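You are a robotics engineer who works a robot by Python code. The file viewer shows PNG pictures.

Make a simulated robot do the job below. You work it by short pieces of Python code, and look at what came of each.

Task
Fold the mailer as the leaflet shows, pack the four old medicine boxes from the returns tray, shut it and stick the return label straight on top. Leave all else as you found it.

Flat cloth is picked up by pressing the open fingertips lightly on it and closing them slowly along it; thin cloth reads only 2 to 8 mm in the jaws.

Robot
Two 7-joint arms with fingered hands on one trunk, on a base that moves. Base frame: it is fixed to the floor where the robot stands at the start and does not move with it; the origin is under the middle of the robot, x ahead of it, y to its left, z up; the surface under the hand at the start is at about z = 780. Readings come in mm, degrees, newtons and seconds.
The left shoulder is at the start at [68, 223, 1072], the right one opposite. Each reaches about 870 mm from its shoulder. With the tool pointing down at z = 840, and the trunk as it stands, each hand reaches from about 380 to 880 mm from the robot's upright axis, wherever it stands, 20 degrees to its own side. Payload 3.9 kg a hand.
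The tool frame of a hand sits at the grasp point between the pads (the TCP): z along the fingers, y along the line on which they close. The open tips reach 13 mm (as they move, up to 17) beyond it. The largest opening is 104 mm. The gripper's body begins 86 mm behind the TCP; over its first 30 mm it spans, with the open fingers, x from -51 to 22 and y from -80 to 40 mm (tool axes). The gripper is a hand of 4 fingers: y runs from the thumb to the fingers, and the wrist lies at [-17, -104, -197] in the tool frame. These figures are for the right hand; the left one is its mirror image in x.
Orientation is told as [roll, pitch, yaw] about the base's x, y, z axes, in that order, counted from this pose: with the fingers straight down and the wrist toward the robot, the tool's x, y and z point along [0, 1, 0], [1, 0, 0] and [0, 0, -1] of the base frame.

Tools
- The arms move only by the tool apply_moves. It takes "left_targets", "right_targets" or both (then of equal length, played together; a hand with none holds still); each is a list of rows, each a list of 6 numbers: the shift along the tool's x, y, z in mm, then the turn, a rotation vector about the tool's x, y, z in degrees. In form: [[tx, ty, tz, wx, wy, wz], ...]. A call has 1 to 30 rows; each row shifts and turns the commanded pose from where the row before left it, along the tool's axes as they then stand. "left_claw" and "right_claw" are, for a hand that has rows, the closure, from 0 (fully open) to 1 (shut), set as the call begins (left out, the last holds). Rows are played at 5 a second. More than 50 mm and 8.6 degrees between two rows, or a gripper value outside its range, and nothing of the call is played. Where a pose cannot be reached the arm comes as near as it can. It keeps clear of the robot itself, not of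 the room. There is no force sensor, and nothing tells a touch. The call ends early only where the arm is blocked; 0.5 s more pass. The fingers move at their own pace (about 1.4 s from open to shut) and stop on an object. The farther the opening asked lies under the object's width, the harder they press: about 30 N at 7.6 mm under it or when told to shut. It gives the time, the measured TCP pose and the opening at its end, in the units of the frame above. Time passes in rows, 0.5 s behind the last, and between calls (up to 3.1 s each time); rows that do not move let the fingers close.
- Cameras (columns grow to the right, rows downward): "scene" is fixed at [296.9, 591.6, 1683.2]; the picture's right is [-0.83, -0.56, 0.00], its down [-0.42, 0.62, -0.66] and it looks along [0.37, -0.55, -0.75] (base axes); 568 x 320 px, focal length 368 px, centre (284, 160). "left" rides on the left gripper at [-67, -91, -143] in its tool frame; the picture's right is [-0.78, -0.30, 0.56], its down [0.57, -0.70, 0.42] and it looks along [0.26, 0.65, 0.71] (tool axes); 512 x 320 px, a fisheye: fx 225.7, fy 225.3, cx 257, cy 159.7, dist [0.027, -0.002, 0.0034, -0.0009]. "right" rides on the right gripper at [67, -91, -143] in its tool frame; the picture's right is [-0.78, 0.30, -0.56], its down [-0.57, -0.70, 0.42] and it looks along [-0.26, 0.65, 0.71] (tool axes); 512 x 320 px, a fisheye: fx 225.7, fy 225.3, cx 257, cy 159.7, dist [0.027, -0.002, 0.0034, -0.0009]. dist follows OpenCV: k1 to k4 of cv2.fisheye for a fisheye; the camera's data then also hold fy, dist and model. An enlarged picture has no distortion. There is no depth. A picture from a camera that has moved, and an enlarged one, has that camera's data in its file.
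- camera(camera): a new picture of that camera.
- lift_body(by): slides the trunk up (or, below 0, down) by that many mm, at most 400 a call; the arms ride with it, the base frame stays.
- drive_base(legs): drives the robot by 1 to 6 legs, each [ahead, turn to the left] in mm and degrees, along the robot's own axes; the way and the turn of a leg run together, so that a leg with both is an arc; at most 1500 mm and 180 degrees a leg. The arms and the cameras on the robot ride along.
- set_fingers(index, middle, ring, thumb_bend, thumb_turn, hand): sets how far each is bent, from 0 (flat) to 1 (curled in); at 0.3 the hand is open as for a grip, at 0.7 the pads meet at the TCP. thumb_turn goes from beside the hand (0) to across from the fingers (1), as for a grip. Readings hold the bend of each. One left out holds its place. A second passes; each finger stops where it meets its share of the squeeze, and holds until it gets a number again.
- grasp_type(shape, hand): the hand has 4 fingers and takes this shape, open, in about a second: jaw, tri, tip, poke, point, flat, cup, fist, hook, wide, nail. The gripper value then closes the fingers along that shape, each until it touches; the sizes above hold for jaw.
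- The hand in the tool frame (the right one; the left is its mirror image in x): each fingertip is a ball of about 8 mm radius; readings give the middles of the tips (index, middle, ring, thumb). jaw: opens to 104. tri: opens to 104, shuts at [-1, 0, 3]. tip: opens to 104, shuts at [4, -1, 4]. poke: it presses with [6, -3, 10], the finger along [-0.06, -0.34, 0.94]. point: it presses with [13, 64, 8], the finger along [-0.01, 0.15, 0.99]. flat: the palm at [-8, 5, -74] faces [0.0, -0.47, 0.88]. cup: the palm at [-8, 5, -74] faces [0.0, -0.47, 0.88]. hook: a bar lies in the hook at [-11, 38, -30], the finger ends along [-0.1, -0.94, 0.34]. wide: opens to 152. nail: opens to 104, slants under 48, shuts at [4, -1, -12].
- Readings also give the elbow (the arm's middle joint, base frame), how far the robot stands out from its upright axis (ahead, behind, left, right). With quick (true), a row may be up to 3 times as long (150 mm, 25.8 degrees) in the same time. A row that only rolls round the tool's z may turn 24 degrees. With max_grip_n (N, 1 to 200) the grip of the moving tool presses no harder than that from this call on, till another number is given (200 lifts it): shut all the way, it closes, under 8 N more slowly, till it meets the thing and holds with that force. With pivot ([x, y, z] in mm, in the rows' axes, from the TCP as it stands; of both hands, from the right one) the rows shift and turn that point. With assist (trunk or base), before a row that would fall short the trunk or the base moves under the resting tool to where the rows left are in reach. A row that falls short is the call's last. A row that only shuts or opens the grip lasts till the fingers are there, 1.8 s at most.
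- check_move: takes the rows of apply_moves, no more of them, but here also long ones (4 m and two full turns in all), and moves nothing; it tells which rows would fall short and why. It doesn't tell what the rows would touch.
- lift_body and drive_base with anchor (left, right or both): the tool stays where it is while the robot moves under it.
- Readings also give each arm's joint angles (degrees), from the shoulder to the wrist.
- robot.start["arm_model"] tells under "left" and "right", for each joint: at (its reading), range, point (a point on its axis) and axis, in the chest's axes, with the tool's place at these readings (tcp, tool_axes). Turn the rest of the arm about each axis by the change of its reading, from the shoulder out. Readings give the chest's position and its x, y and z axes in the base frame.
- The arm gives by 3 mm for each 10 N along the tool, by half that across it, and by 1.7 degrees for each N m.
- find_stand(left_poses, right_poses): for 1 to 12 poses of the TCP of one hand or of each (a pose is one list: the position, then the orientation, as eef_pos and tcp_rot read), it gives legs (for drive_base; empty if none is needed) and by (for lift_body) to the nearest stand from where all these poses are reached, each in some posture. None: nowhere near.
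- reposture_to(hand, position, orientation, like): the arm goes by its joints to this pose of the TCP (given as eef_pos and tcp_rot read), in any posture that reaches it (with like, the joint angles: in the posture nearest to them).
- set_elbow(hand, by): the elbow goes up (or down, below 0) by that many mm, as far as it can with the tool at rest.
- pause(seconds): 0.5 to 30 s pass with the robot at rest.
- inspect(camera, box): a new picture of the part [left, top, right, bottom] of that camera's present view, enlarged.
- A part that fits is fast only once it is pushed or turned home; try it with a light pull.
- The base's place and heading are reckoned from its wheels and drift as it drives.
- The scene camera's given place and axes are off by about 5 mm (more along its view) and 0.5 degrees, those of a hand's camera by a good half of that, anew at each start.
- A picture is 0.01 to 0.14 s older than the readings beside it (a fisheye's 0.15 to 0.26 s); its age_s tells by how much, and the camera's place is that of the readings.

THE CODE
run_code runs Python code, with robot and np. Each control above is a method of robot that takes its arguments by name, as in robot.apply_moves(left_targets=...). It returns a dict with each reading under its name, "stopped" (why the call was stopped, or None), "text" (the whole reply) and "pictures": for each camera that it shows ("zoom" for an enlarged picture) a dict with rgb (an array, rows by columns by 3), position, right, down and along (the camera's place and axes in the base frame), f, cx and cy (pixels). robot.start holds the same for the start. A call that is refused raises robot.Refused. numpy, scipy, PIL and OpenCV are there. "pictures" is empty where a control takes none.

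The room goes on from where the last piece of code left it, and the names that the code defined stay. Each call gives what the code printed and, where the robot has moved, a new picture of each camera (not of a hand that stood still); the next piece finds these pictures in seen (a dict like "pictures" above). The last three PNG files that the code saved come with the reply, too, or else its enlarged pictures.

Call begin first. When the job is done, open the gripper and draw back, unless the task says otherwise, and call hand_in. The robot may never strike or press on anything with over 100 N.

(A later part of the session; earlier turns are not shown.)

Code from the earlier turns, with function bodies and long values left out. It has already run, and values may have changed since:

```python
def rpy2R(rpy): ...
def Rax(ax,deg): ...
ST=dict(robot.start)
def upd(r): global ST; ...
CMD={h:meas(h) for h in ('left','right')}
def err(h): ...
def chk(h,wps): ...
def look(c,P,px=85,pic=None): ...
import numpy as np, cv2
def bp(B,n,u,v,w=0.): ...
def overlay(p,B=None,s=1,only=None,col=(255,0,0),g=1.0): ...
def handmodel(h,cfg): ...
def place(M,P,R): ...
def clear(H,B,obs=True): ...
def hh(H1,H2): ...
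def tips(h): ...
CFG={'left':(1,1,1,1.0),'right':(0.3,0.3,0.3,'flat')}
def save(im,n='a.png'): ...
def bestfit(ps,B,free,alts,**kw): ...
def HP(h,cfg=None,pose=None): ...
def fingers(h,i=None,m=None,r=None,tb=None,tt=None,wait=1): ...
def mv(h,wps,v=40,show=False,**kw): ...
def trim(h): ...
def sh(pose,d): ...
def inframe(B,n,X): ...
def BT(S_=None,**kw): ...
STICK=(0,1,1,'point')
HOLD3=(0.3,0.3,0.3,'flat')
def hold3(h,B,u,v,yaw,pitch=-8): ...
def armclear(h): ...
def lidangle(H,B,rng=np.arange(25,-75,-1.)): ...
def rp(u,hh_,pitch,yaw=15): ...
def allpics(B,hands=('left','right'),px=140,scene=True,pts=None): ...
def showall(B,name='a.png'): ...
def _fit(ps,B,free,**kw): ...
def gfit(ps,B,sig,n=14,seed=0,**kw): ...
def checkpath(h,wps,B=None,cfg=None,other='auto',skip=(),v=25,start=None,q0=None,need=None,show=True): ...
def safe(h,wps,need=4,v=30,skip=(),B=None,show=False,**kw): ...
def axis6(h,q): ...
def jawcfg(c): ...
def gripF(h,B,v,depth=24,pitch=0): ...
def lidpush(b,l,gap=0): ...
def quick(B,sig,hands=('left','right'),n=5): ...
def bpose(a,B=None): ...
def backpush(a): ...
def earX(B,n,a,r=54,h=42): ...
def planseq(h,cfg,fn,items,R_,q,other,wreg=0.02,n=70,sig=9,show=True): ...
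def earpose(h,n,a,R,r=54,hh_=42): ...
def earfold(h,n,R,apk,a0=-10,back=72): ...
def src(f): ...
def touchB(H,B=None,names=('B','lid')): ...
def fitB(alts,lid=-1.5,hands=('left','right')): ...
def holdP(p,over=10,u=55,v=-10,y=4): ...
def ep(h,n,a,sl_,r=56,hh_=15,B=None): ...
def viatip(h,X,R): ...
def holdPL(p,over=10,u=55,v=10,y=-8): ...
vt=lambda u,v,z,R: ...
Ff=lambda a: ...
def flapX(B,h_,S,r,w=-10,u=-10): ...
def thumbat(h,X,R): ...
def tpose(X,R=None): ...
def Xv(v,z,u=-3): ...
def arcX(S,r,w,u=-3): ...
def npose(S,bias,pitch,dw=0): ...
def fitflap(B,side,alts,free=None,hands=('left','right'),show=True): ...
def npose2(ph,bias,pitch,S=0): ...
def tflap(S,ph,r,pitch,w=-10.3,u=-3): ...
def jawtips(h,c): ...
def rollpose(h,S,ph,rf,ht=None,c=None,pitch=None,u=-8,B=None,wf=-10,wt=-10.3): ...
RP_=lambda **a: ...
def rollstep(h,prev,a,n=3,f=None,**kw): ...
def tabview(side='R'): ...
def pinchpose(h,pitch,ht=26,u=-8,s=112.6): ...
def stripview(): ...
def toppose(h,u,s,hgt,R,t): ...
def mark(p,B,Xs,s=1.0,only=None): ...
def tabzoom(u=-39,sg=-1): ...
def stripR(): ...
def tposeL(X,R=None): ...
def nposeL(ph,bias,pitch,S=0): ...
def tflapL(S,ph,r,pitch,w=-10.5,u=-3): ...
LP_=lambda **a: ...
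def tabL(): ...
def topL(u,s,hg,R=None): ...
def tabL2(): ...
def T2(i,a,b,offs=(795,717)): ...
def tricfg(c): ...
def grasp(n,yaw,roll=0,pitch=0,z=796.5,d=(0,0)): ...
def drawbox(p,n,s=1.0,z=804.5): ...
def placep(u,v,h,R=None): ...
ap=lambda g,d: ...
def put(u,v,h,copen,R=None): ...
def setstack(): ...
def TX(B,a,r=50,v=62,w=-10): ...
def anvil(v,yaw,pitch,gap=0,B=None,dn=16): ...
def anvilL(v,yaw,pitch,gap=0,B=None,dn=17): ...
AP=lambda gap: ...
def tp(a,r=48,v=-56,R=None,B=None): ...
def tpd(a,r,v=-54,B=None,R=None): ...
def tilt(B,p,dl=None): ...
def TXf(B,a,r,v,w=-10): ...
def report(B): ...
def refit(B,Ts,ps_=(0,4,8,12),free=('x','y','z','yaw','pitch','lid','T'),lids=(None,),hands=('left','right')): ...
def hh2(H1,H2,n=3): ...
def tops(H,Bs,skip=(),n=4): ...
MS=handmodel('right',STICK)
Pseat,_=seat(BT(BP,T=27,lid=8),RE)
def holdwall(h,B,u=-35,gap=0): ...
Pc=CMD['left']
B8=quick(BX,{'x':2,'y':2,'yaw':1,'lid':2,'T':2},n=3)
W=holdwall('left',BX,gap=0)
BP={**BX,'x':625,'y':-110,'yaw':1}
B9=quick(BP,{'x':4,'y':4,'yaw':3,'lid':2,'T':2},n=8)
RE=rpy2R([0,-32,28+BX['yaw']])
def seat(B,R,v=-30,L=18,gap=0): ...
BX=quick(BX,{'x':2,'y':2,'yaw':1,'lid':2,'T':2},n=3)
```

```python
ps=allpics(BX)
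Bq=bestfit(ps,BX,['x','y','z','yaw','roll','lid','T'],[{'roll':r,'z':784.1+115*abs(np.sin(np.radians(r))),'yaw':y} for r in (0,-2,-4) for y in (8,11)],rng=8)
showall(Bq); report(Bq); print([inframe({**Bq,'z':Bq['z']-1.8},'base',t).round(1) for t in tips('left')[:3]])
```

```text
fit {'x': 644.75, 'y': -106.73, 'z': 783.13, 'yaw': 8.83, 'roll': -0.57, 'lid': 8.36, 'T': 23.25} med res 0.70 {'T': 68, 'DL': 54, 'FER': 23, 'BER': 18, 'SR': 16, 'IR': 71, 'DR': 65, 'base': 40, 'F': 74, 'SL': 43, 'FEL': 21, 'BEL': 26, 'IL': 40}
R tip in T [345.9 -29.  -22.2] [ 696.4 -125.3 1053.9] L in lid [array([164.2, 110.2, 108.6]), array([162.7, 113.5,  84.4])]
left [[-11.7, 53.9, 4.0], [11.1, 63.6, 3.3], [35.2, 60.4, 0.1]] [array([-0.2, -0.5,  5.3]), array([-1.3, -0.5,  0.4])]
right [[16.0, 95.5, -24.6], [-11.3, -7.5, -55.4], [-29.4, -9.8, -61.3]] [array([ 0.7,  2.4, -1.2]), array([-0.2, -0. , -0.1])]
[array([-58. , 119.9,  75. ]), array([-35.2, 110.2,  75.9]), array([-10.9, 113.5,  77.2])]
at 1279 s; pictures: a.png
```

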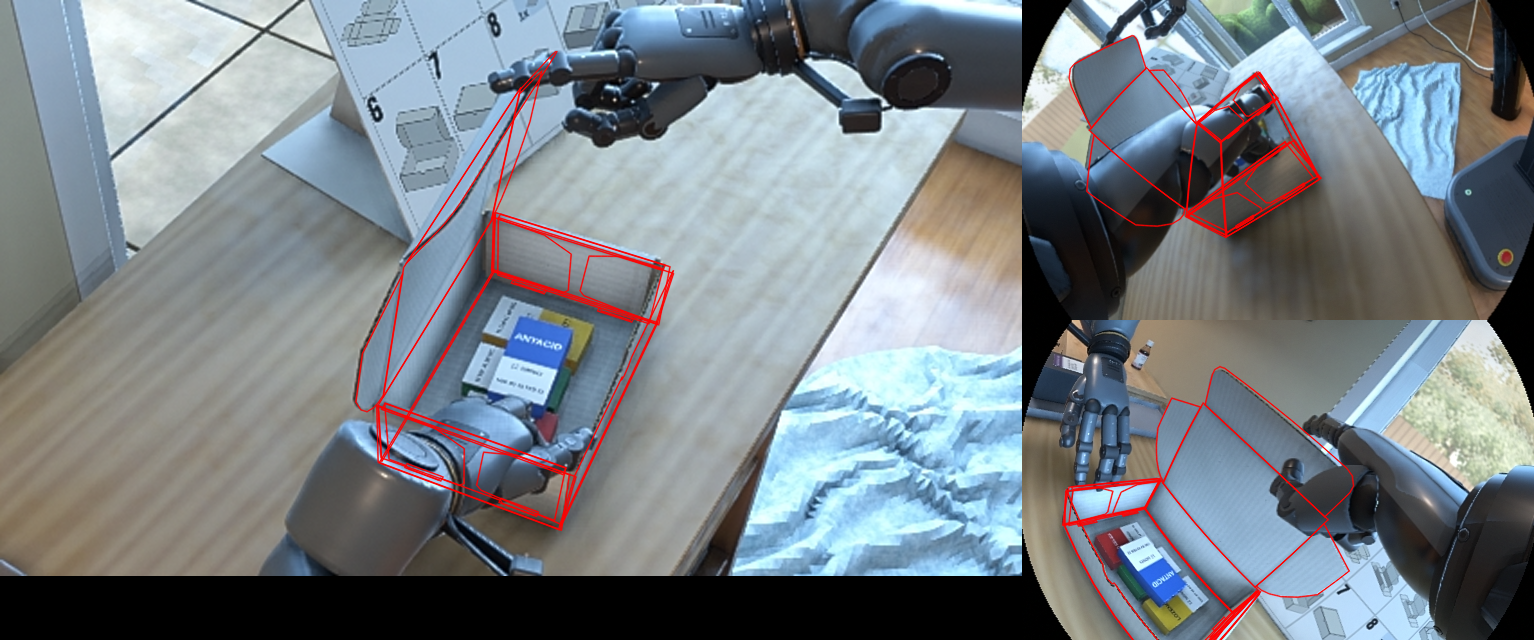

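```python
for nm,kw in (('scene',dict(hands=())),('right',dict(hands=('right',),scene=False)),('left',dict(hands=('left',),scene=False))):
    ps=allpics(BX,**kw); print(nm,len(ps))
    try: bestfit(ps,BX,['x','y','yaw','lid','T'],[{'yaw':y,'x':BX['x']+(y-9)*2} for y in (8,10,12)],rng=8)
    except Exception as e: print(e)
p=look('right',bp(BX,'base',-30,110,68),px=110); p2=look('scene',bp(BX,'base',0,-90,40),px=70)
save(np.hstack([overlay(p,None,1.2),overlay(p2,BX,1.2)]),'a.png')
```

```text
scene 2
fit {'x': 647.74, 'y': -102.91, 'yaw': 10.87, 'lid': 7.08, 'T': 29.3} med res 0.48 {'F': 25, 'T': 30, 'DL': 17, 'FER': 13, 'BER': 14, 'SR': 11, 'IR': 40, 'DR': 11, 'base': 14, 'SL': 8}
right 3
fit {'x': 644.97, 'y': -107.5, 'yaw': 9.52, 'lid': 8.64, 'T': 28.6} med res 0.73 {'F': 34, 'T': 16, 'FEL': 18, 'BEL': 26, 'SL': 6, 'IL': 40, 'DL': 36, 'FER': 4, 'BER': 2, 'SR': 13, 'IR': 35, 'DR': 38, 'base': 25}
left 3
fit {'x': 643.65, 'y': -104.01, 'yaw': 8.94, 'lid': 8.09, 'T': 25.76} med res 0.36 {'FEL': 2, 'SL': 28, 'F': 21, 'FER': 2, 'SR': 3, 'IR': 3, 'DR': 23, 'T': 30, 'DL': 1}
Traceback (most recent call last):
  File "code242", line 7, in <module>
    save(np.hstack([overlay(p,None,1.2),overlay(p2,BX,1.2)]),'a.png')
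         ~~~~~~~~~^^^^^^^^^^^^^^^^^^^^^^^^^^^^^^^^^^^^^^^^^^
ValueError: all the input array dimensions except for the concatenation axis must match exactly, but along dimension 0, the array at index 0 has size 614 and the array at index 1 has size 384
at 1279 s; pictures: 3421_zoom.png, 3423_zoom.png, 3425_zoom.png
```

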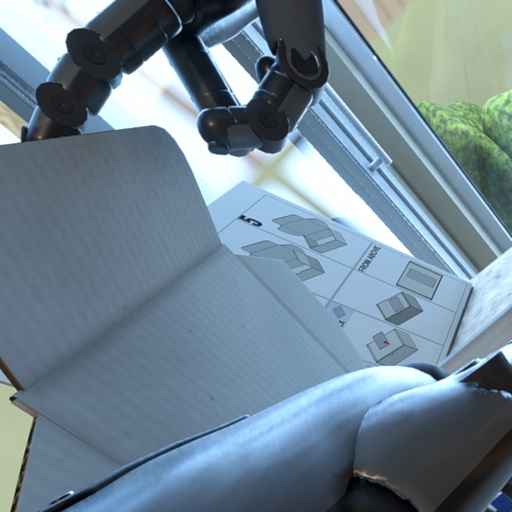

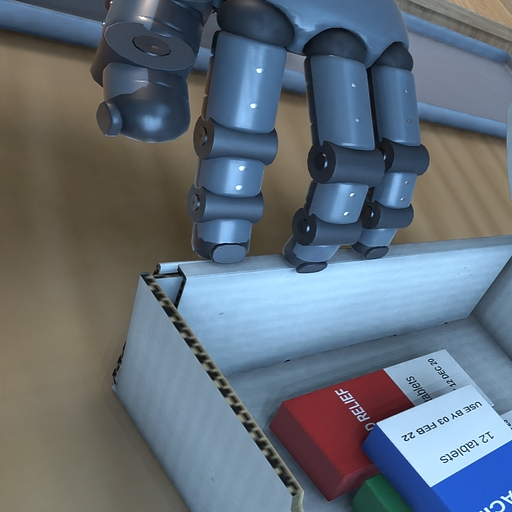

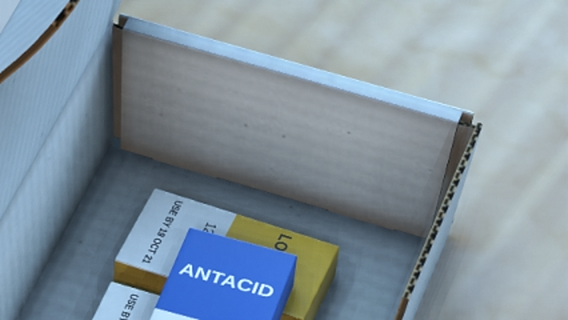

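```python
def side(ims,name='a.png'):
    H=max(i.shape[0] for i in ims); save(np.hstack([np.pad(i,((0,H-i.shape[0]),(0,0),(0,0))) for i in ims]),name)
BX={**BX,'x':645.5,'y':-105,'yaw':9.7,'lid':8,'T':27}; setstack()
wp=[seat(BT(T=t,lid=l),RE,L=20) for t,l in ((27,8),(35,9),(45,10),(55,11),(65,12),(75,12))]
checkpath('right',wp,B=BT(T=75,lid=12),skip=[('index','T')])
mv('right',wp,v=15)
B0_={**BX,'T':62,'lid':12}
ps=allpics(B0_)
Bq=bestfit(ps,B0_,['x','y','yaw','lid','T'],[{'T':t,'lid':l} for t in (45,55,65) for l in (8,14,20)],rng=8)
showall(Bq); report(Bq)
```

```text
right path: ik 0.0 margin 20 j2 62 hh 171 | middle/T -7@2 thumb/T -3@0 ring/T -1@2 index/lid 34@3 ring/lid 35@0 of 5
fit {'x': 647.84, 'y': -106.15, 'yaw': 10.85, 'lid': 20.78, 'T': 54.64} med res 0.70 {'F': 91, 'T': 101, 'FER': 25, 'BER': 4, 'SR': 19, 'IR': 47, 'DR': 58, 'base': 21, 'SL': 34, 'DL': 40, 'FEL': 12, 'BEL': 26, 'IL': 33}
R tip in T [315.1 -28.2 -11. ] [ 657.7 -133.  1003.4] L in lid [array([185. , 112.4, 101.8]), array([177.8, 113.7,  79.2])]
left [[-12.1, 53.1, 5.6], [10.9, 60.7, 3.3], [34.4, 58.6, 1.1]] [array([-0. , -3. ,  5.7]), array([-1.1, -0.6,  0.3])]
right [[16.2, 95.3, -22.9], [-11.3, -7.5, -55.4], [-29.4, -9.8, -61.3]] [array([-1.2,  0. , -0.3]), array([ 0.1, -0.6,  0.5])]
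at 1280 s; pictures: scene, right, a.png
```

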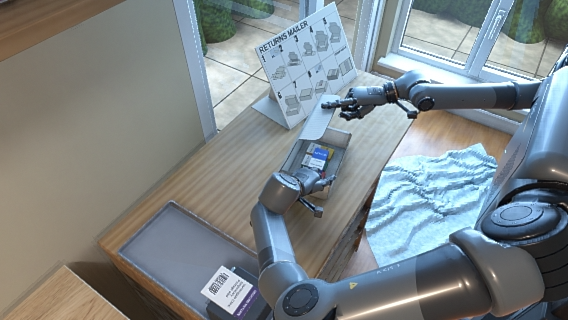

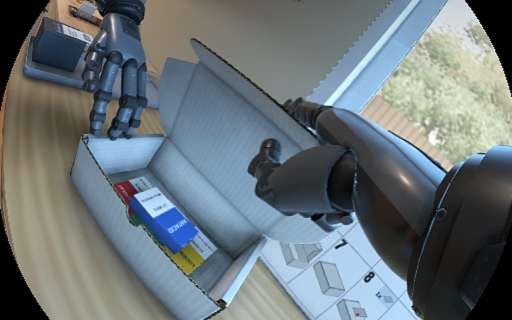

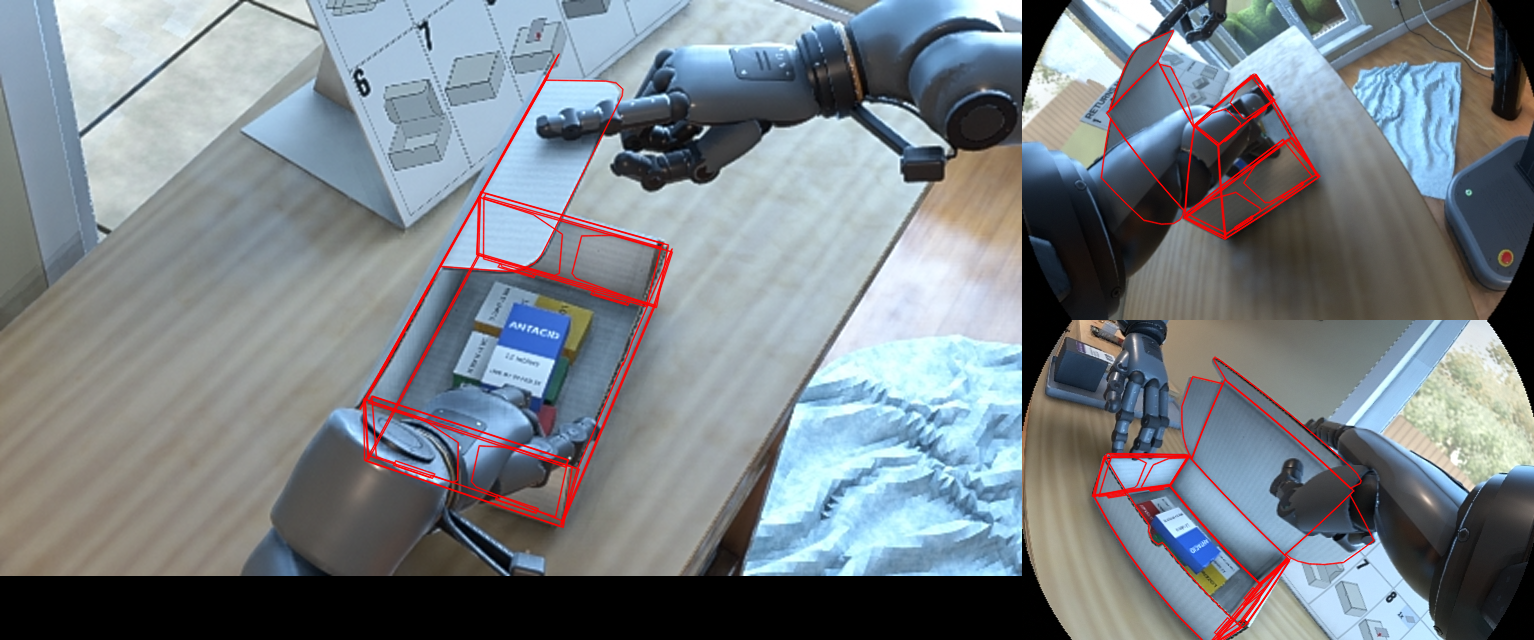

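```python
BX={**BX,'x':Bq['x'],'y':Bq['y'],'yaw':Bq['yaw']}; setstack()
def tt(t,l,r,v=-28,R=None,w=-10): 
    R=RE if R is None else R
    return bp(BT(T=t,lid=l),'T',287+r,v,w)-R@MS['index'][-1,:3],R
print(CMD['right'][0],tt(55,21,28)[0])
for t,l in ((55,21),(65,21),(75,20),(85,20),(95,19),(105,18)):
    P,R=tt(t,l,28); print(t,P.round(),tops(place(MS,P,R),[BT(T=t,lid=l)]))
```

```text
[ 614.2 -186.9  933.3] [ 612.  -186.7  931.3]
55 [ 612. -187.  931.] [(0.0, ('index', 'T')), (10.3, ('middle', 'T')), (11.9, ('ring', 'T')), (20.8, ('index', 'lid'))]
65 [ 610. -187.  927.] [(0.0, ('index', 'T')), (7.6, ('middle', 'T')), (9.4, ('ring', 'T')), (20.7, ('index', 'lid'))]
75 [ 611. -187.  923.] [(0.0, ('index', 'T')), (6.1, ('middle', 'T')), (7.9, ('ring', 'T')), (18.6, ('thumb', 'T'))]
85 [ 610. -187.  918.] [(-0.0, ('index', 'T')), (5.5, ('middle', 'T')), (6.9, ('ring', 'T')), (16.8, ('thumb', 'T'))]
95 [ 612. -187.  914.] [(0.0, ('index', 'T')), (5.8, ('middle', 'T')), (6.4, ('ring', 'T')), (17.4, ('thumb', 'T'))]
105 [ 615. -186.  911.] [(-0.0, ('index', 'T')), (7.3, ('middle', 'T')), (7.6, ('ring', 'T')), (19.3, ('thumb', 'T'))]
at 1280 s; pictures: none, as the robot has not moved
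```

```python
mv('right',[tt(t,l,28) for t,l in ((62,21),(72,20),(82,20),(92,19),(103,18))],v=12)
B0_={**BX,'T':90,'lid':19}
ps=allpics(B0_)
Bq=bestfit(ps,B0_,['x','y','yaw','lid','T'],[{'T':t,'lid':l} for t in (65,80,95) for l in (14,20,26)],rng=8)
showall(Bq); report(Bq)
```

```text
fit {'x': 648.43, 'y': -105.25, 'yaw': 11.45, 'lid': 21.45, 'T': 67.32} med res 0.60 {'F': 91, 'T': 58, 'FER': 28, 'BER': 2, 'SR': 19, 'IR': 45, 'DR': 64, 'SL': 33, 'DL': 62, 'base': 19, 'FEL': 16, 'BEL': 30, 'IL': 27}
R tip in T [312.3 -28.5  -5.7] [ 656.2 -132.8  991.4] L in lid [array([184.7, 112. , 100.9]), array([178.3, 111.3,  77.3])]
left [[-12.1, 53.1, 5.6], [10.9, 60.5, 5.0], [35.1, 60.3, 1.7]] [array([ 0.4, -2.9,  5.8]), array([-1.4, -0.8,  0.5])]
right [[17.2, 96.2, -25.3], [-11.3, -7.5, -55.4], [-29.4, -9.8, -61.3]] [array([-1.7,  0.9,  5.2]), array([ 1.3, -1.4, -0. ])]
at 1282 s; pictures: scene, right, a.png
```

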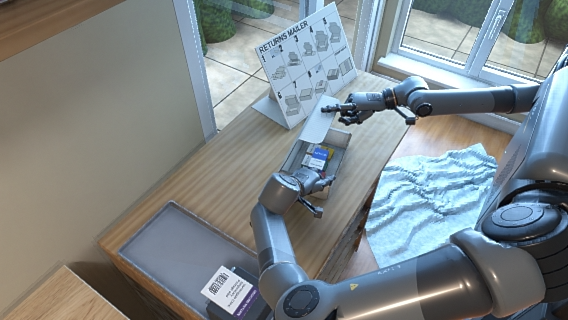

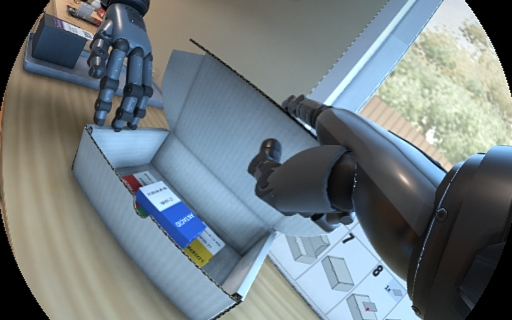

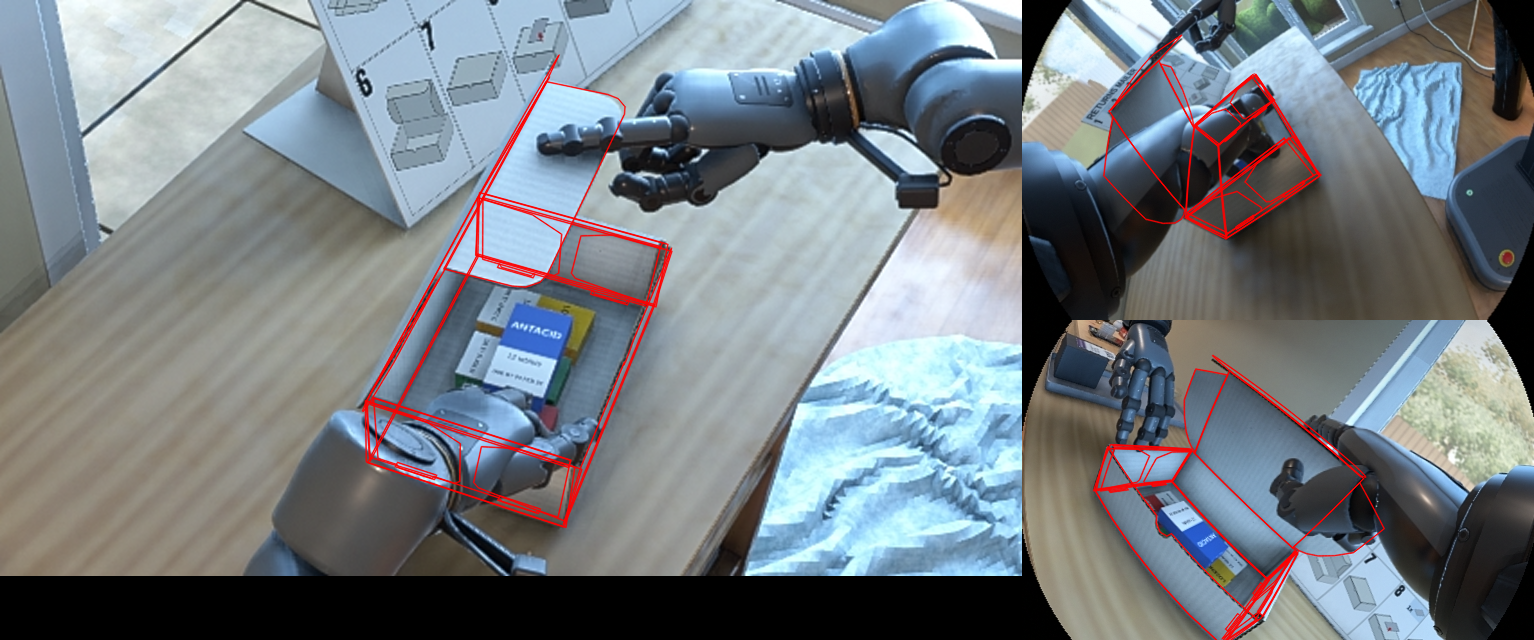

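```python
Pc=CMD['right']; ex=Rax('z',BX['yaw'])@[1,0,0]
mv('right',[(Pc[0]+ex*k*1.2+[0,0,-5*k],Pc[1]) for k in (1,2,3)],v=12)
B0_={**Bq,'T':90,'lid':20}
ps=allpics(B0_)
Bq=bestfit(ps,B0_,['x','y','yaw','lid','T'],[{'T':t,'lid':l} for t in (75,85,95) for l in (16,22)],rng=8)
showall(Bq); report(Bq)
```

```text
fit {'x': 648.23, 'y': -105.11, 'yaw': 11.36, 'lid': 20.6, 'T': 85.61} med res 0.71 {'F': 92, 'T': 31, 'DL': 53, 'FER': 19, 'SR': 20, 'IR': 46, 'DR': 37, 'SL': 41, 'base': 20, 'FEL': 11, 'BEL': 28, 'IL': 24}
R tip in T [309.9 -28.8   6.1] [ 662.6 -131.6  973.5] L in lid [array([184.7, 112.3, 101.9]), array([177.7, 113.7,  79. ])]
left [[-11.8, 61.3, 1.5], [11.7, 60.1, 3.9], [35.4, 57.8, 1.6]] [array([-1.3, -3.2,  6.2]), array([-1.3, -1. ,  0.5])]
right [[16.7, 95.6, -24.4], [-11.3, -7.5, -55.4], [-29.4, -9.8, -61.3]] [array([0.9, 1.6, 3.4]), array([ 1.2, -1.5,  0. ])]
at 1283 s; pictures: scene, right, a.png
```

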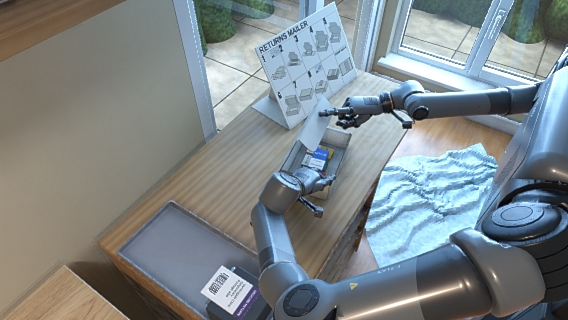

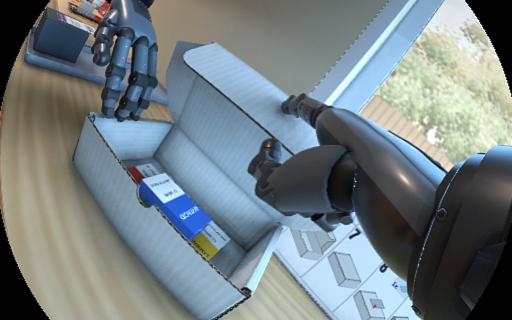

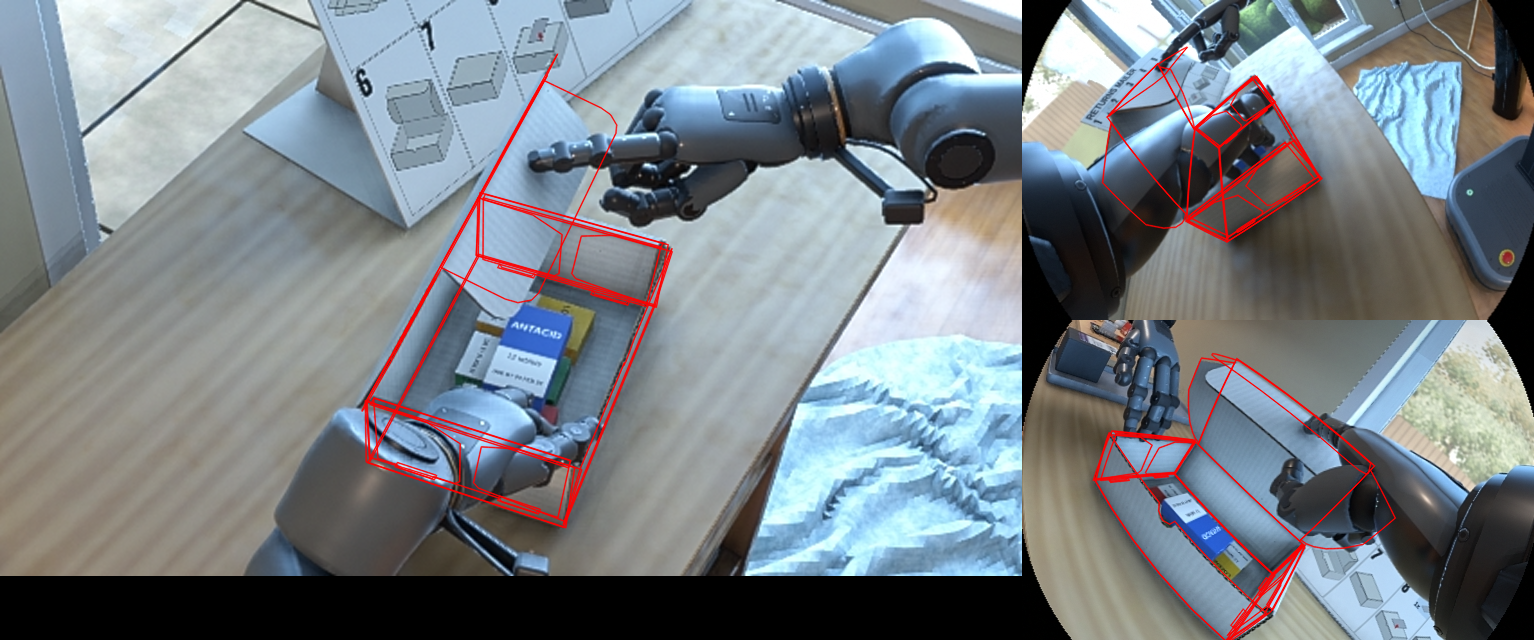

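```python
Bq=bestfit(ps,Bq,['x','y','yaw','lid','T'],[{'T':t,'lid':l} for t in (102,110,118,126) for l in (17,21)],rng=8)
showall(Bq); report(Bq)
```

```text
fit {'x': 648.33, 'y': -105.97, 'yaw': 11.38, 'lid': 20.99, 'T': 112.11} med res 0.56 {'F': 93, 'T': 133, 'DL': 51, 'FER': 22, 'BER': 1, 'SR': 21, 'IR': 46, 'DR': 40, 'SL': 39, 'base': 20, 'FEL': 15, 'BEL': 29, 'IL': 15}
R tip in T [309.6 -28.   -4.6] [ 662.6 -131.6  973.5] L in lid [array([185.4, 113.2, 101.5]), array([178.2, 114.5,  78.7])]
left [[-11.8, 61.3, 1.5], [11.7, 60.1, 3.9], [35.4, 57.8, 1.6]] [array([-1.3, -3.2,  6.2]), array([-1.3, -1. ,  0.5])]
right [[16.7, 95.6, -24.4], [-11.3, -7.5, -55.4], [-29.4, -9.8, -61.3]] [array([0.9, 1.6, 3.4]), array([ 1.2, -1.5,  0. ])]
at 1283 s; pictures: a.png
```

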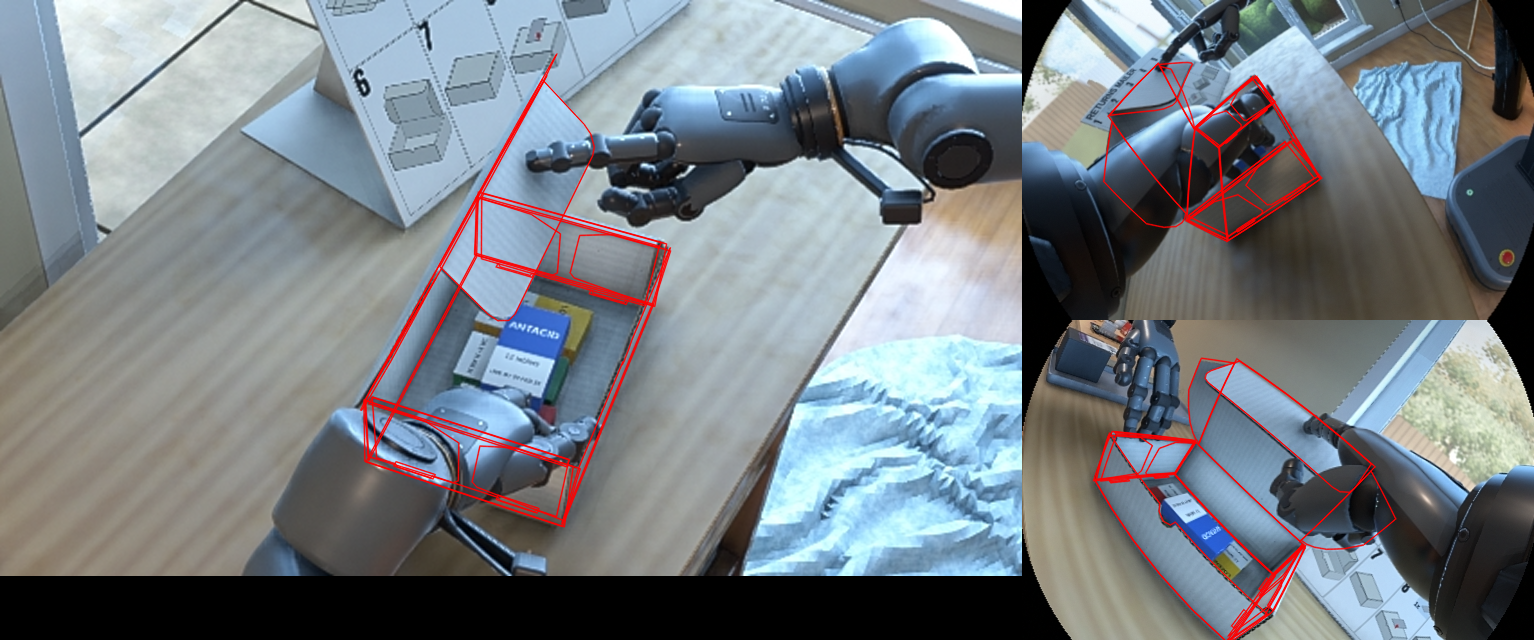

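```python
Pc=CMD['right']
mv('right',[(Pc[0]+ex*a+[0,0,b],Pc[1]) for a,b in ((-2,8),(-3,16),(-2,24),(0,34),(0,50),(-10,70))],v=15)
B0_={**Bq,'T':78,'lid':10}
ps=allpics(B0_)
Bq=bestfit(ps,B0_,['x','y','yaw','lid','T'],[{'T':t,'lid':l} for t in (68,76,84) for l in (7,13)],rng=8)
showall(Bq); report(Bq)
```

```text
fit {'x': 649.02, 'y': -107.0, 'yaw': 11.29, 'lid': 9.45, 'T': 75.1} med res 0.67 {'F': 92, 'T': 109, 'DL': 55, 'FER': 33, 'BER': 10, 'SR': 20, 'IR': 51, 'DR': 39, 'base': 30, 'SL': 34, 'FEL': 11, 'BEL': 30, 'IL': 39}
R tip in T [348.2 -25.7 -37.4] [ 654.3 -132.2 1036.3] L in lid [array([162.8, 112.2, 109.5]), array([162.3, 108.6,  84.3])]
left [[-11.5, 60.4, 2.5], [10.5, 61.3, 3.6], [35.5, 64.1, -0.2]] [array([-0.3, -4. ,  4.2]), array([-1.4, -0.8,  0.3])]
right [[16.5, 94.5, -24.1], [-11.3, -7.5, -55.4], [-29.4, -9.8, -61.3]] [array([ 1. ,  2.3, -0.8]), array([ 0.1,  0.1, -0. ])]
at 1286 s; pictures: scene, right, a.png
```

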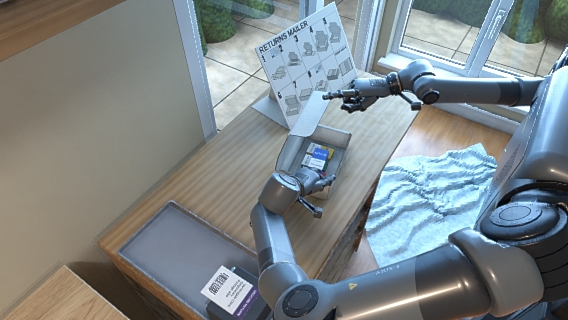

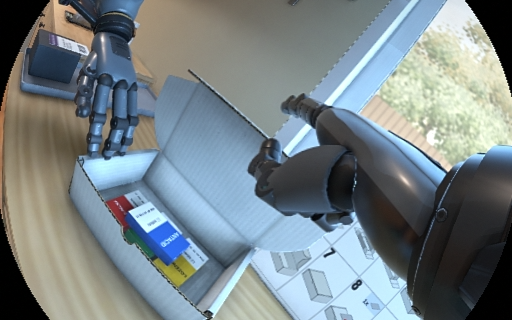

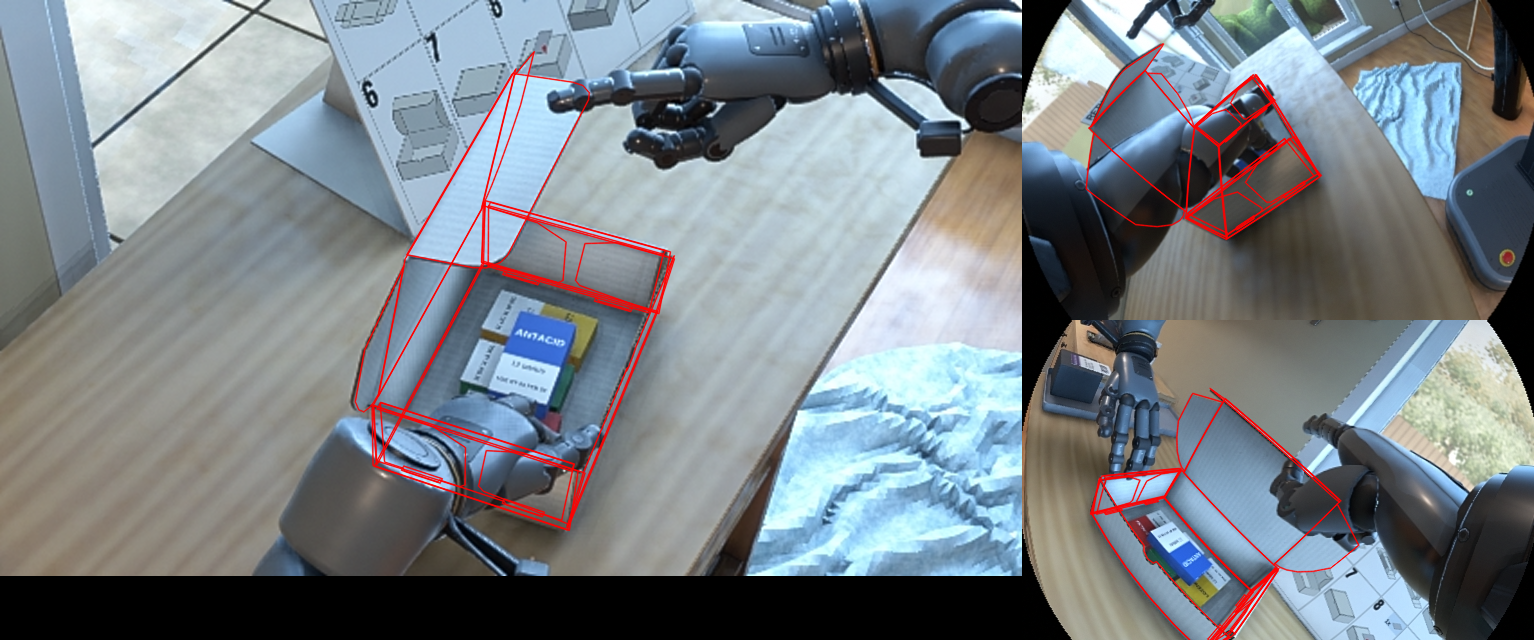

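```python
BX=dict(Bq); setstack()
def holdmid(h,B,gap=0,u=-8,v=8,yaw=55,pit=-15):
    sg=1 if h=='left' else -1
    P,R=hold3(h,BT(B),u,v*sg,-yaw*sg+B['yaw'],pit); return P+[0,0,41+gap],R
def DX(B,side_,a,l,r=43,u=197,w=-9):
    n='DR' if side_=='right' else 'DL'; sg=-1 if side_=='right' else 1
    Bq=BT(B,lid=l,**{n:a}); return bp(Bq,n,u,sg*(104.7+r),w),Bq
PHm=holdmid('left',BX); HLm=HP('left',HOLD3,PHm)
print(tops(HLm,[BT(lid=l) for l in (0,10,22)],skip=('stack',)))
its=[(a,)+DX(BX,'right',a,l) for a,l in ((0,10),(30,18),(60,16),(90,9),(115,4),(136,0))]
for it in its: print(it[0],it[1].round())
slR=planseq('right',STICK,'index',its,rpy2R([20,-5,75]),np.array([30,45,-15,85,100,-90,-35.]),HLm,n=60)
```

```text
[(0.3, ('middle', 'top')), (2.2, ('ring', 'top')), (2.4, ('index', 'top')), (29.3, ('thumb', 'F'))]
0 [ 753. -237.  905.]
30 [ 724. -241.  898.]
60 [ 705. -232.  894.]
90 [ 697. -212.  898.]
115 [ 698. -193.  902.]
136 [ 706. -177.  905.]
0 7 [(9.0, 'index_tip', 'DR'), 170.0, 0.0, 22.0] rpy [16. 25. 64.] [ 61.  37. -38.  38.  77. -93. -51.]
30 1 [(9.0, 'index_tip', 'DR'), 155.0, 0.0, 23.0] rpy [16. 25. 64.] [ 52.  45. -38.  57.  81. -92. -43.]
60 1 [(9.0, 'index_tip', 'DR'), 138.0, 0.0, 25.0] rpy [16. 25. 64.] [ 48.  50. -40.  66.  84. -90. -39.]
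90 1 [(9.0, 'index_tip', 'DR'), 119.0, 0.0, 25.0] rpy [20. 22. 66.] [ 48.  50. -41.  67.  89. -90. -38.]
115 2 [(9.0, 'index_tip', 'DR'), 104.0, 0.0, 29.0] rpy [20. 16. 63.] [ 44.  51. -37.  71.  92. -86. -37.]
136 2 [(9.0, 'index_tip', 'DR'), 97.0, 0.0, 31.0] rpy [19. 11. 63.] [ 42.  49. -35.  71.  92. -84. -39.]
at 1286 s; pictures: none, as the robot has not moved
```

```python
Pc=CMD['left']
mv('left',[(Pc[0]+[0,0,10],Pc[1]),(Pc[0]+[0,0,28],Pc[1])],v=15)
BX=quick(BX,{'x':2,'y':2,'yaw':1,'lid':2,'T':2},n=3); setstack()
safe('left',[holdmid('left',BX,gap=45),holdmid('left',BX,gap=12)],v=30); trim('left')
print(ST['left_joint angles'],[inframe(BT(),'base',t).round(1) for t in tips('left')[:3]])
showall(BX)
def dpose(side_,sl,a,l,w=-9,r=43,u=197,key=None):
    R=sl(np.clip(a if key is None else key,0,136)).as_matrix(); X,B=DX(BX,side_,a,l,r=r,u=u,w=w); return X-R@handmodel(side_,STICK)['index'][-1,:3],R
Pc=CMD['right']; W0=dpose('right',slR,0,10,w=-18); W1=dpose('right',slR,0,10,w=-18,r=85)
wpR=[(Pc[0]+[-30,-60,20],Pc[1]),(W1[0]+[-50,-30,60],W1[1]),W1,W0]
checkpath('right',wpR); print(chk('right',wpR)[:200])
```

```text
fit {'x': 645.92, 'y': -97.75, 'yaw': 10.23, 'lid': 9.93, 'T': 69.89} med res 0.63 {'F': 99, 'T': 88, 'DL': 50, 'FER': 27, 'BER': 12, 'SR': 18, 'IR': 50, 'DR': 36, 'base': 25, 'SL': 30, 'FEL': 39, 'IL': 38, 'BEL': 32}
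left path: ik 0.0 margin 35 j2 57 hh 69 | middle/top 12@10 ring/top 14@10 index/top 14@10 middle/RL 22@0 middle/IL 22@0 of 10
[87.9, 32.3, -131.2, 94.8, -34.2, -29.2, 149.6] [array([-28.1,  -4. ,  61.7]), array([-8.2,  8. , 61. ]), array([11.4, 21.6, 62.1])]
right path: ik 73.4 margin 3 j2 103 hh 113 | index/DR 7@17 thumb/DR 24@17 index/T 30@0 palm/DR 34@17 index/lid 38@17 of 17
right hand would fall short: row 3 (row 3: the arm is stretched; short by 17.0 mm and 0.0 degrees; another posture of the arm reaches the last pose; with assist the robot looks for a place from which
at 1291 s; pictures: scene, left, a.png
```

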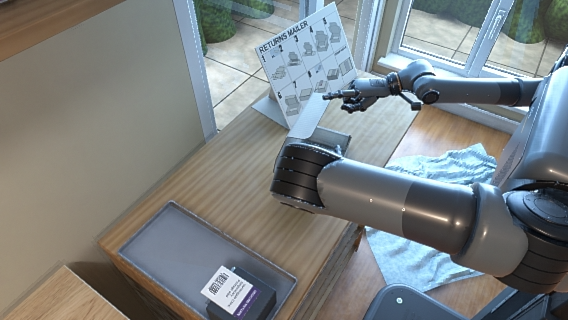

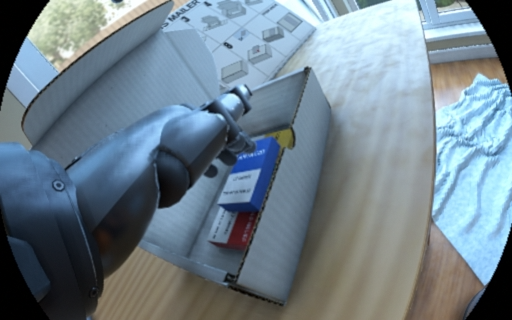

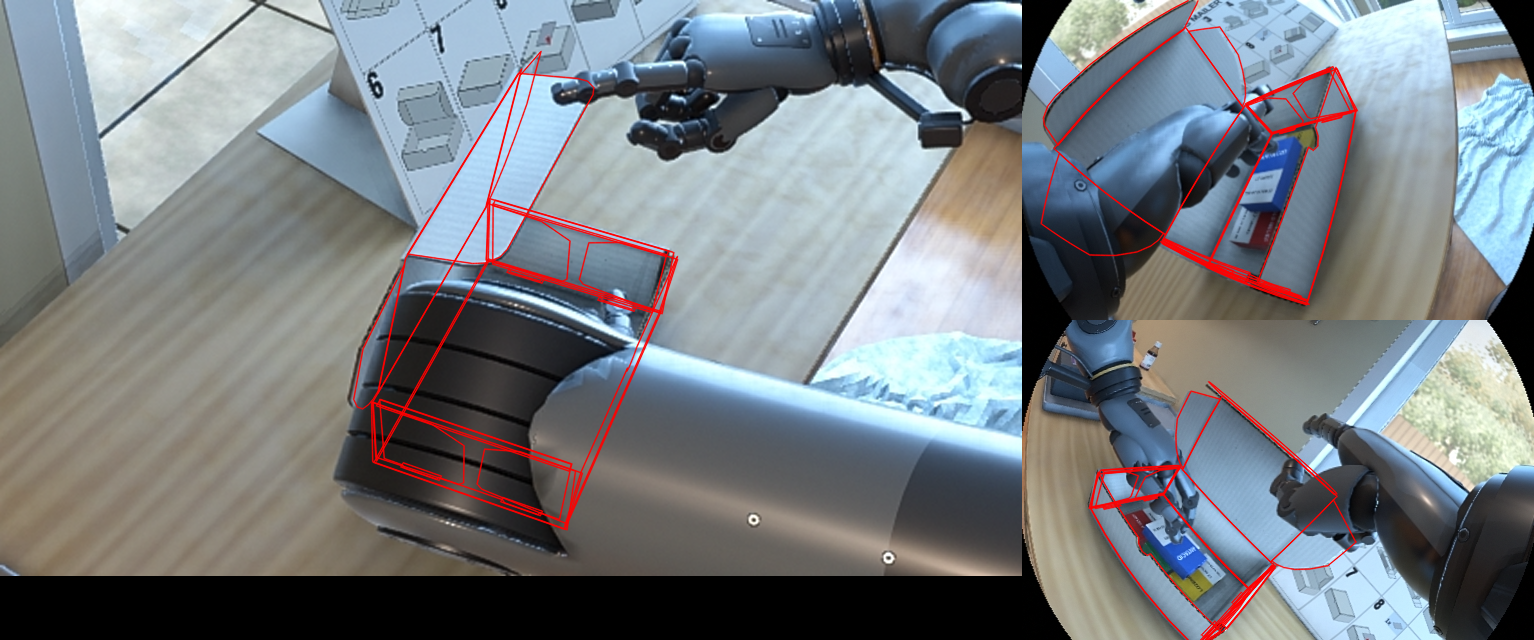

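```python
upd(robot.set_elbow(hand='left',by=-150)); print(ST['left_joint angles'],err('left'))
BX['T']=73
BP={**BX,'x':616,'y':-103,'yaw':-6}
WL=holdmid('left',{**BP,'yaw':5},gap=35)
checkpath('left',[WL]); checkpath('left',[WL],B=BT(BP))
def walltip(B,gap,R,u=-25): return bp(BT(B),'base',u,-111.5,69+8+gap)-R@MS['index'][-1,:3],R
Pc=CMD['right']
for rpy in ([10,15,50],[15,20,65],[5,10,35]):
    R=rpy2R(rpy); wp=[(Pc[0]+[-60,-70,10],Pc[1]),walltip(BX,90,R),walltip(BX,10,R)]
    q=checkpath('right',wp,other=HP('left',pose=WL)); print(rpy,np.round(q),chk('right',wp)[:60])
    print('   ',tops(place(MS,*walltip(BP,0,R)),[BT(BP)]),hh(place(MS,*walltip(BP,0,R)),HP('left',pose=WL)))
```

```text
[48.5, 41.4, -89.5, 101.1, -4.0, -28.6, 77.3] (array([ 0. , -0.4,  1.6]), array([-0.2, -0.2,  0.1]))
left path: ik 0.0 margin 34 j2 42 hh 82 | index/F 22@1 middle/top 24@0 ring/top 26@0 index/top 30@0 middle/F 37@1 of 1
left path: ik 0.0 margin 34 j2 42 hh 82 | middle/top 24@0 ring/top 26@0 index/top 30@0 middle/stack 44@0 ring/lid 45@0 of 1
right path: ik 0.1 margin 11 j2 107 hh 92 | index/RR 10@14 index/SR 11@14 index/IR 11@14 index/FER 16@14 index/T 27@7 of 14
[10, 15, 50] [ 51.  79. -79.  83. -61.  48. 133.] every row is in reach
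right fingertips at the last pose, as 
    [(0.3, ('index', 'RR')), (1.5, ('index', 'IR')), (1.7, ('index', 'SR')), (6.9, ('index', 'FER'))] 86.5447874996895
right path: ik 0.0 margin 11 j2 106 hh 92 | index/RR 10@15 index/SR 11@15 index/IR 11@15 index/FER 16@15 index/T 24@8 of 15
[15, 20, 65] [ 56.  69. -79.  67. -61.  65. 121.] every row is in reach
right fingertips at the last pose, as 
    [(0.3, ('index', 'RR')), (1.5, ('index', 'IR')), (1.7, ('index', 'SR')), (6.9, ('index', 'FER'))] 86.54478749968946
right path: ik 0.0 margin 11 j2 105 hh 92 | index/RR 10@13 index/SR 11@13 index/IR 11@13 index/FER 16@13 index/T 30@7 of 13
[5, 10, 35] [ 16.  78. -40. 116.  70. -46.   6.] every row is in reach
right fingertips at the last pose, as 
    [(0.3, ('index', 'RR')), (1.5, ('index', 'IR')), (1.7, ('index', 'SR')), (6.9, ('index', 'FER'))] 86.54478749968948
at 1293 s; pictures: scene
```

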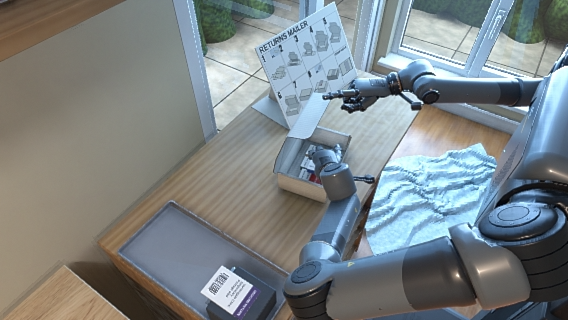

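```python
RW=rpy2R([15,12,62]); tS=MS['index'][-1,:3]
Xt=tips('right')[0]
R1=rpy2R([10,-15,58])
wp=[(Xt+[5,-60,10]-R1@tS,R1),(Xt+[-5,-110,-20]-RW@tS,RW),walltip(BX,60,RW),walltip(BX,10,RW)]
q=checkpath('right',wp,other=HP('left',pose=WL)); print(np.round(q),chk('right',wp)[:60])
if q[4]>0:
    safe('left',[WL],v=25); safe('right',wp,v=40); trim('right'); print(ST['right_joint angles'],err('right'))
    BX=quick(BX,{'x':2,'y':2,'yaw':1,'lid':2,'T':2},n=3); showall(BX); print(inframe(BT(),'base',tips('right')[0]))
```

```text
right path: ik 0.0 margin 17 j2 75 hh 99 | index/RR 10@15 index/SR 11@15 index/IR 11@15 index/FER 16@15 middle/T 25@0 of 15
[ 27.  60. -32.  89.  91. -75. -38.] every row is in reach
right fingertips at the last pose, as 
left path: ik 0.0 margin 34 j2 41 hh 82 | middle/top 20@0 index/F 22@2 ring/top 22@0 index/top 24@0 middle/F 37@2 of 2
right path: ik 0.0 margin 16 j2 79 hh 94 | index/RR 10@22 index/SR 11@22 index/IR 11@22 index/FER 16@22 middle/T 25@0 of 22
[28.2, 62.3, -35.4, 89.4, 93.8, -73.1, -38.2] (array([ 0.4, -2. ,  0.6]), array([-0.3, -0.2,  0.3]))
fit {'x': 647.35, 'y': -94.73, 'yaw': 10.1, 'lid': 10.19, 'T': 69.34} med res 0.67 {'F': 99, 'T': 75, 'DL': 33, 'FER': 26, 'BER': 14, 'SR': 27, 'IR': 22, 'DR': 40, 'base': 15, 'FEL': 12, 'SL': 39, 'IL': 24, 'BEL': 15}
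[ -27.  -116.7   87.3]
at 1299 s; pictures: scene, right, left, a.png
```

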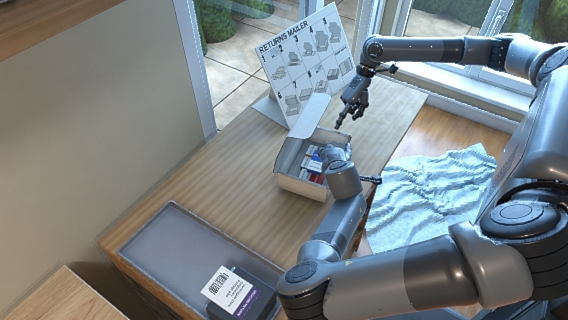

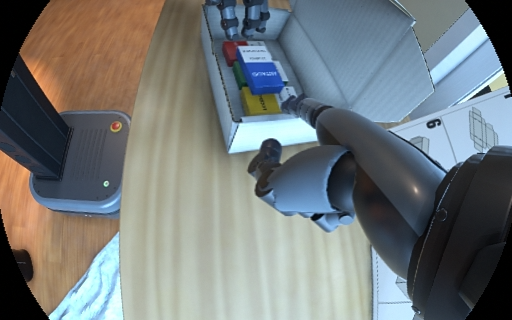

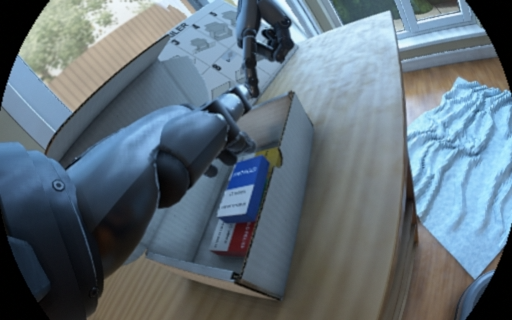

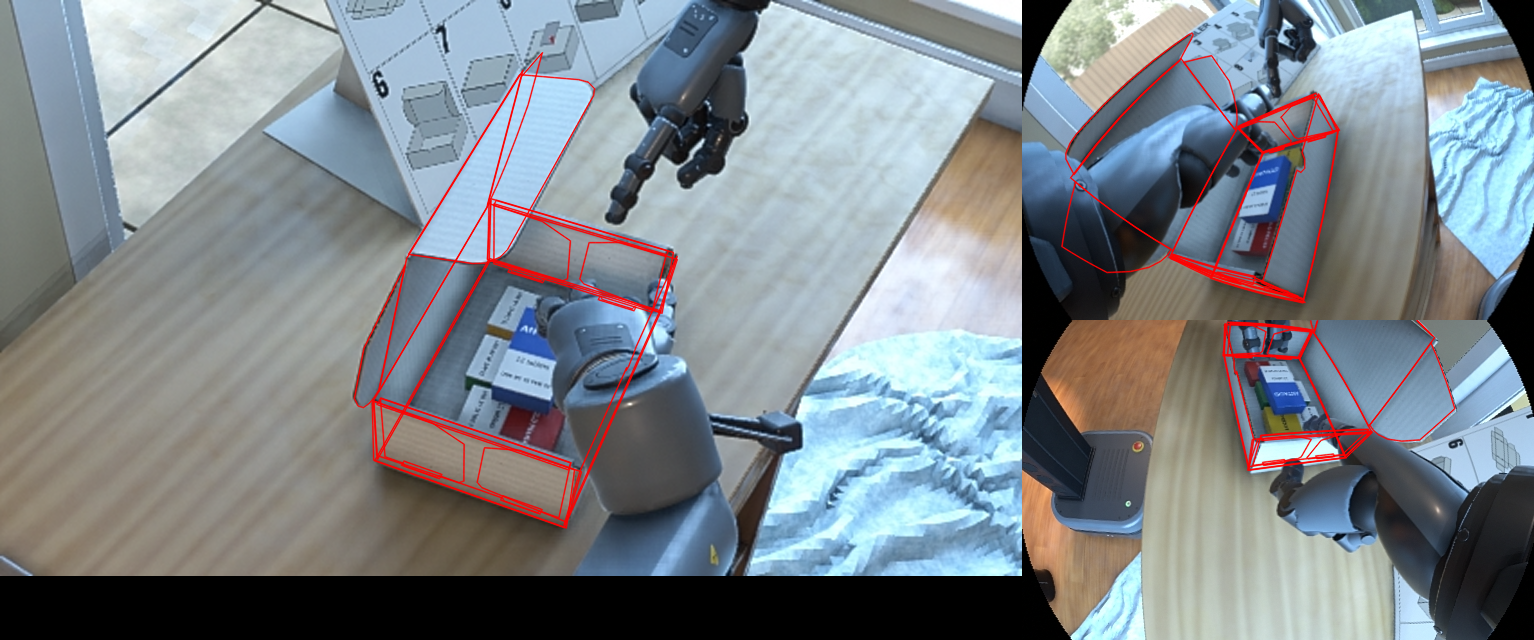

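```python
BX['y']=-95.5
W=walltip(BX,3,RW); mv('right',[(W[0]+[0,1,0],RW)],v=12); print(inframe(BT(),'base',tips('right')[0]),err('right'))
W=walltip(BX,-7,RW); mv('right',[(W[0]+[0,1,0],RW)],v=12); print(inframe(BT(),'base',tips('right')[0]),err('right'))
Pc=CMD['right']
mv('right',[(Pc[0]+[-15*k,-0.5*k,0],RW) for k in (1,2,3,4)],v=15); print(err('right'))
Pc=CMD['right']; mv('right',[(Pc[0]+[0,0,22],RW)],v=15)
ps=allpics(BP)
Bq=bestfit(ps,BX,['x','y','yaw','lid','T'],[{'x':x,'y':-100,'yaw':y} for x,y in ((618,-6),(622,-9),(612,-3),(606,0),(630,0))],rng=8)
Bq=gfit(ps,Bq,{'x':4,'y':4,'yaw':3,'lid':2,'T':3},n=6); showall(Bq)
```

```text
[ -24.6 -113.7   80.1] (array([ 1.3, -2.7,  0.4]), array([-0.3, -0.1,  0.4]))
[ -23.3 -110.8   73.3] (array([ 0.9, -1.8,  0.7]), array([ 0.3, -0.6,  0.6]))
(array([ 2.6, -0.6,  2.6]), array([ 0.6, -0.6,  0.2]))
fit {'x': 617.7, 'y': -101.27, 'yaw': -1.16, 'lid': 10.42, 'T': 68.78} med res 0.62 {'F': 85, 'T': 61, 'DL': 36, 'FER': 20, 'BER': 24, 'IR': 38, 'DR': 28, 'SL': 29, 'SR': 24, 'FEL': 14, 'IL': 51, 'base': 22, 'BEL': 4}
fit {'x': 618.18, 'y': -102.54, 'yaw': -0.39, 'lid': 10.71, 'T': 68.28} med res 0.59 {'F': 89, 'T': 61, 'DL': 35, 'FER': 35, 'BER': 22, 'SR': 29, 'IR': 47, 'DR': 29, 'base': 23, 'SL': 30, 'IL': 53, 'FEL': 15, 'BEL': 3}
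at 1303 s; pictures: scene, right, a.png
```

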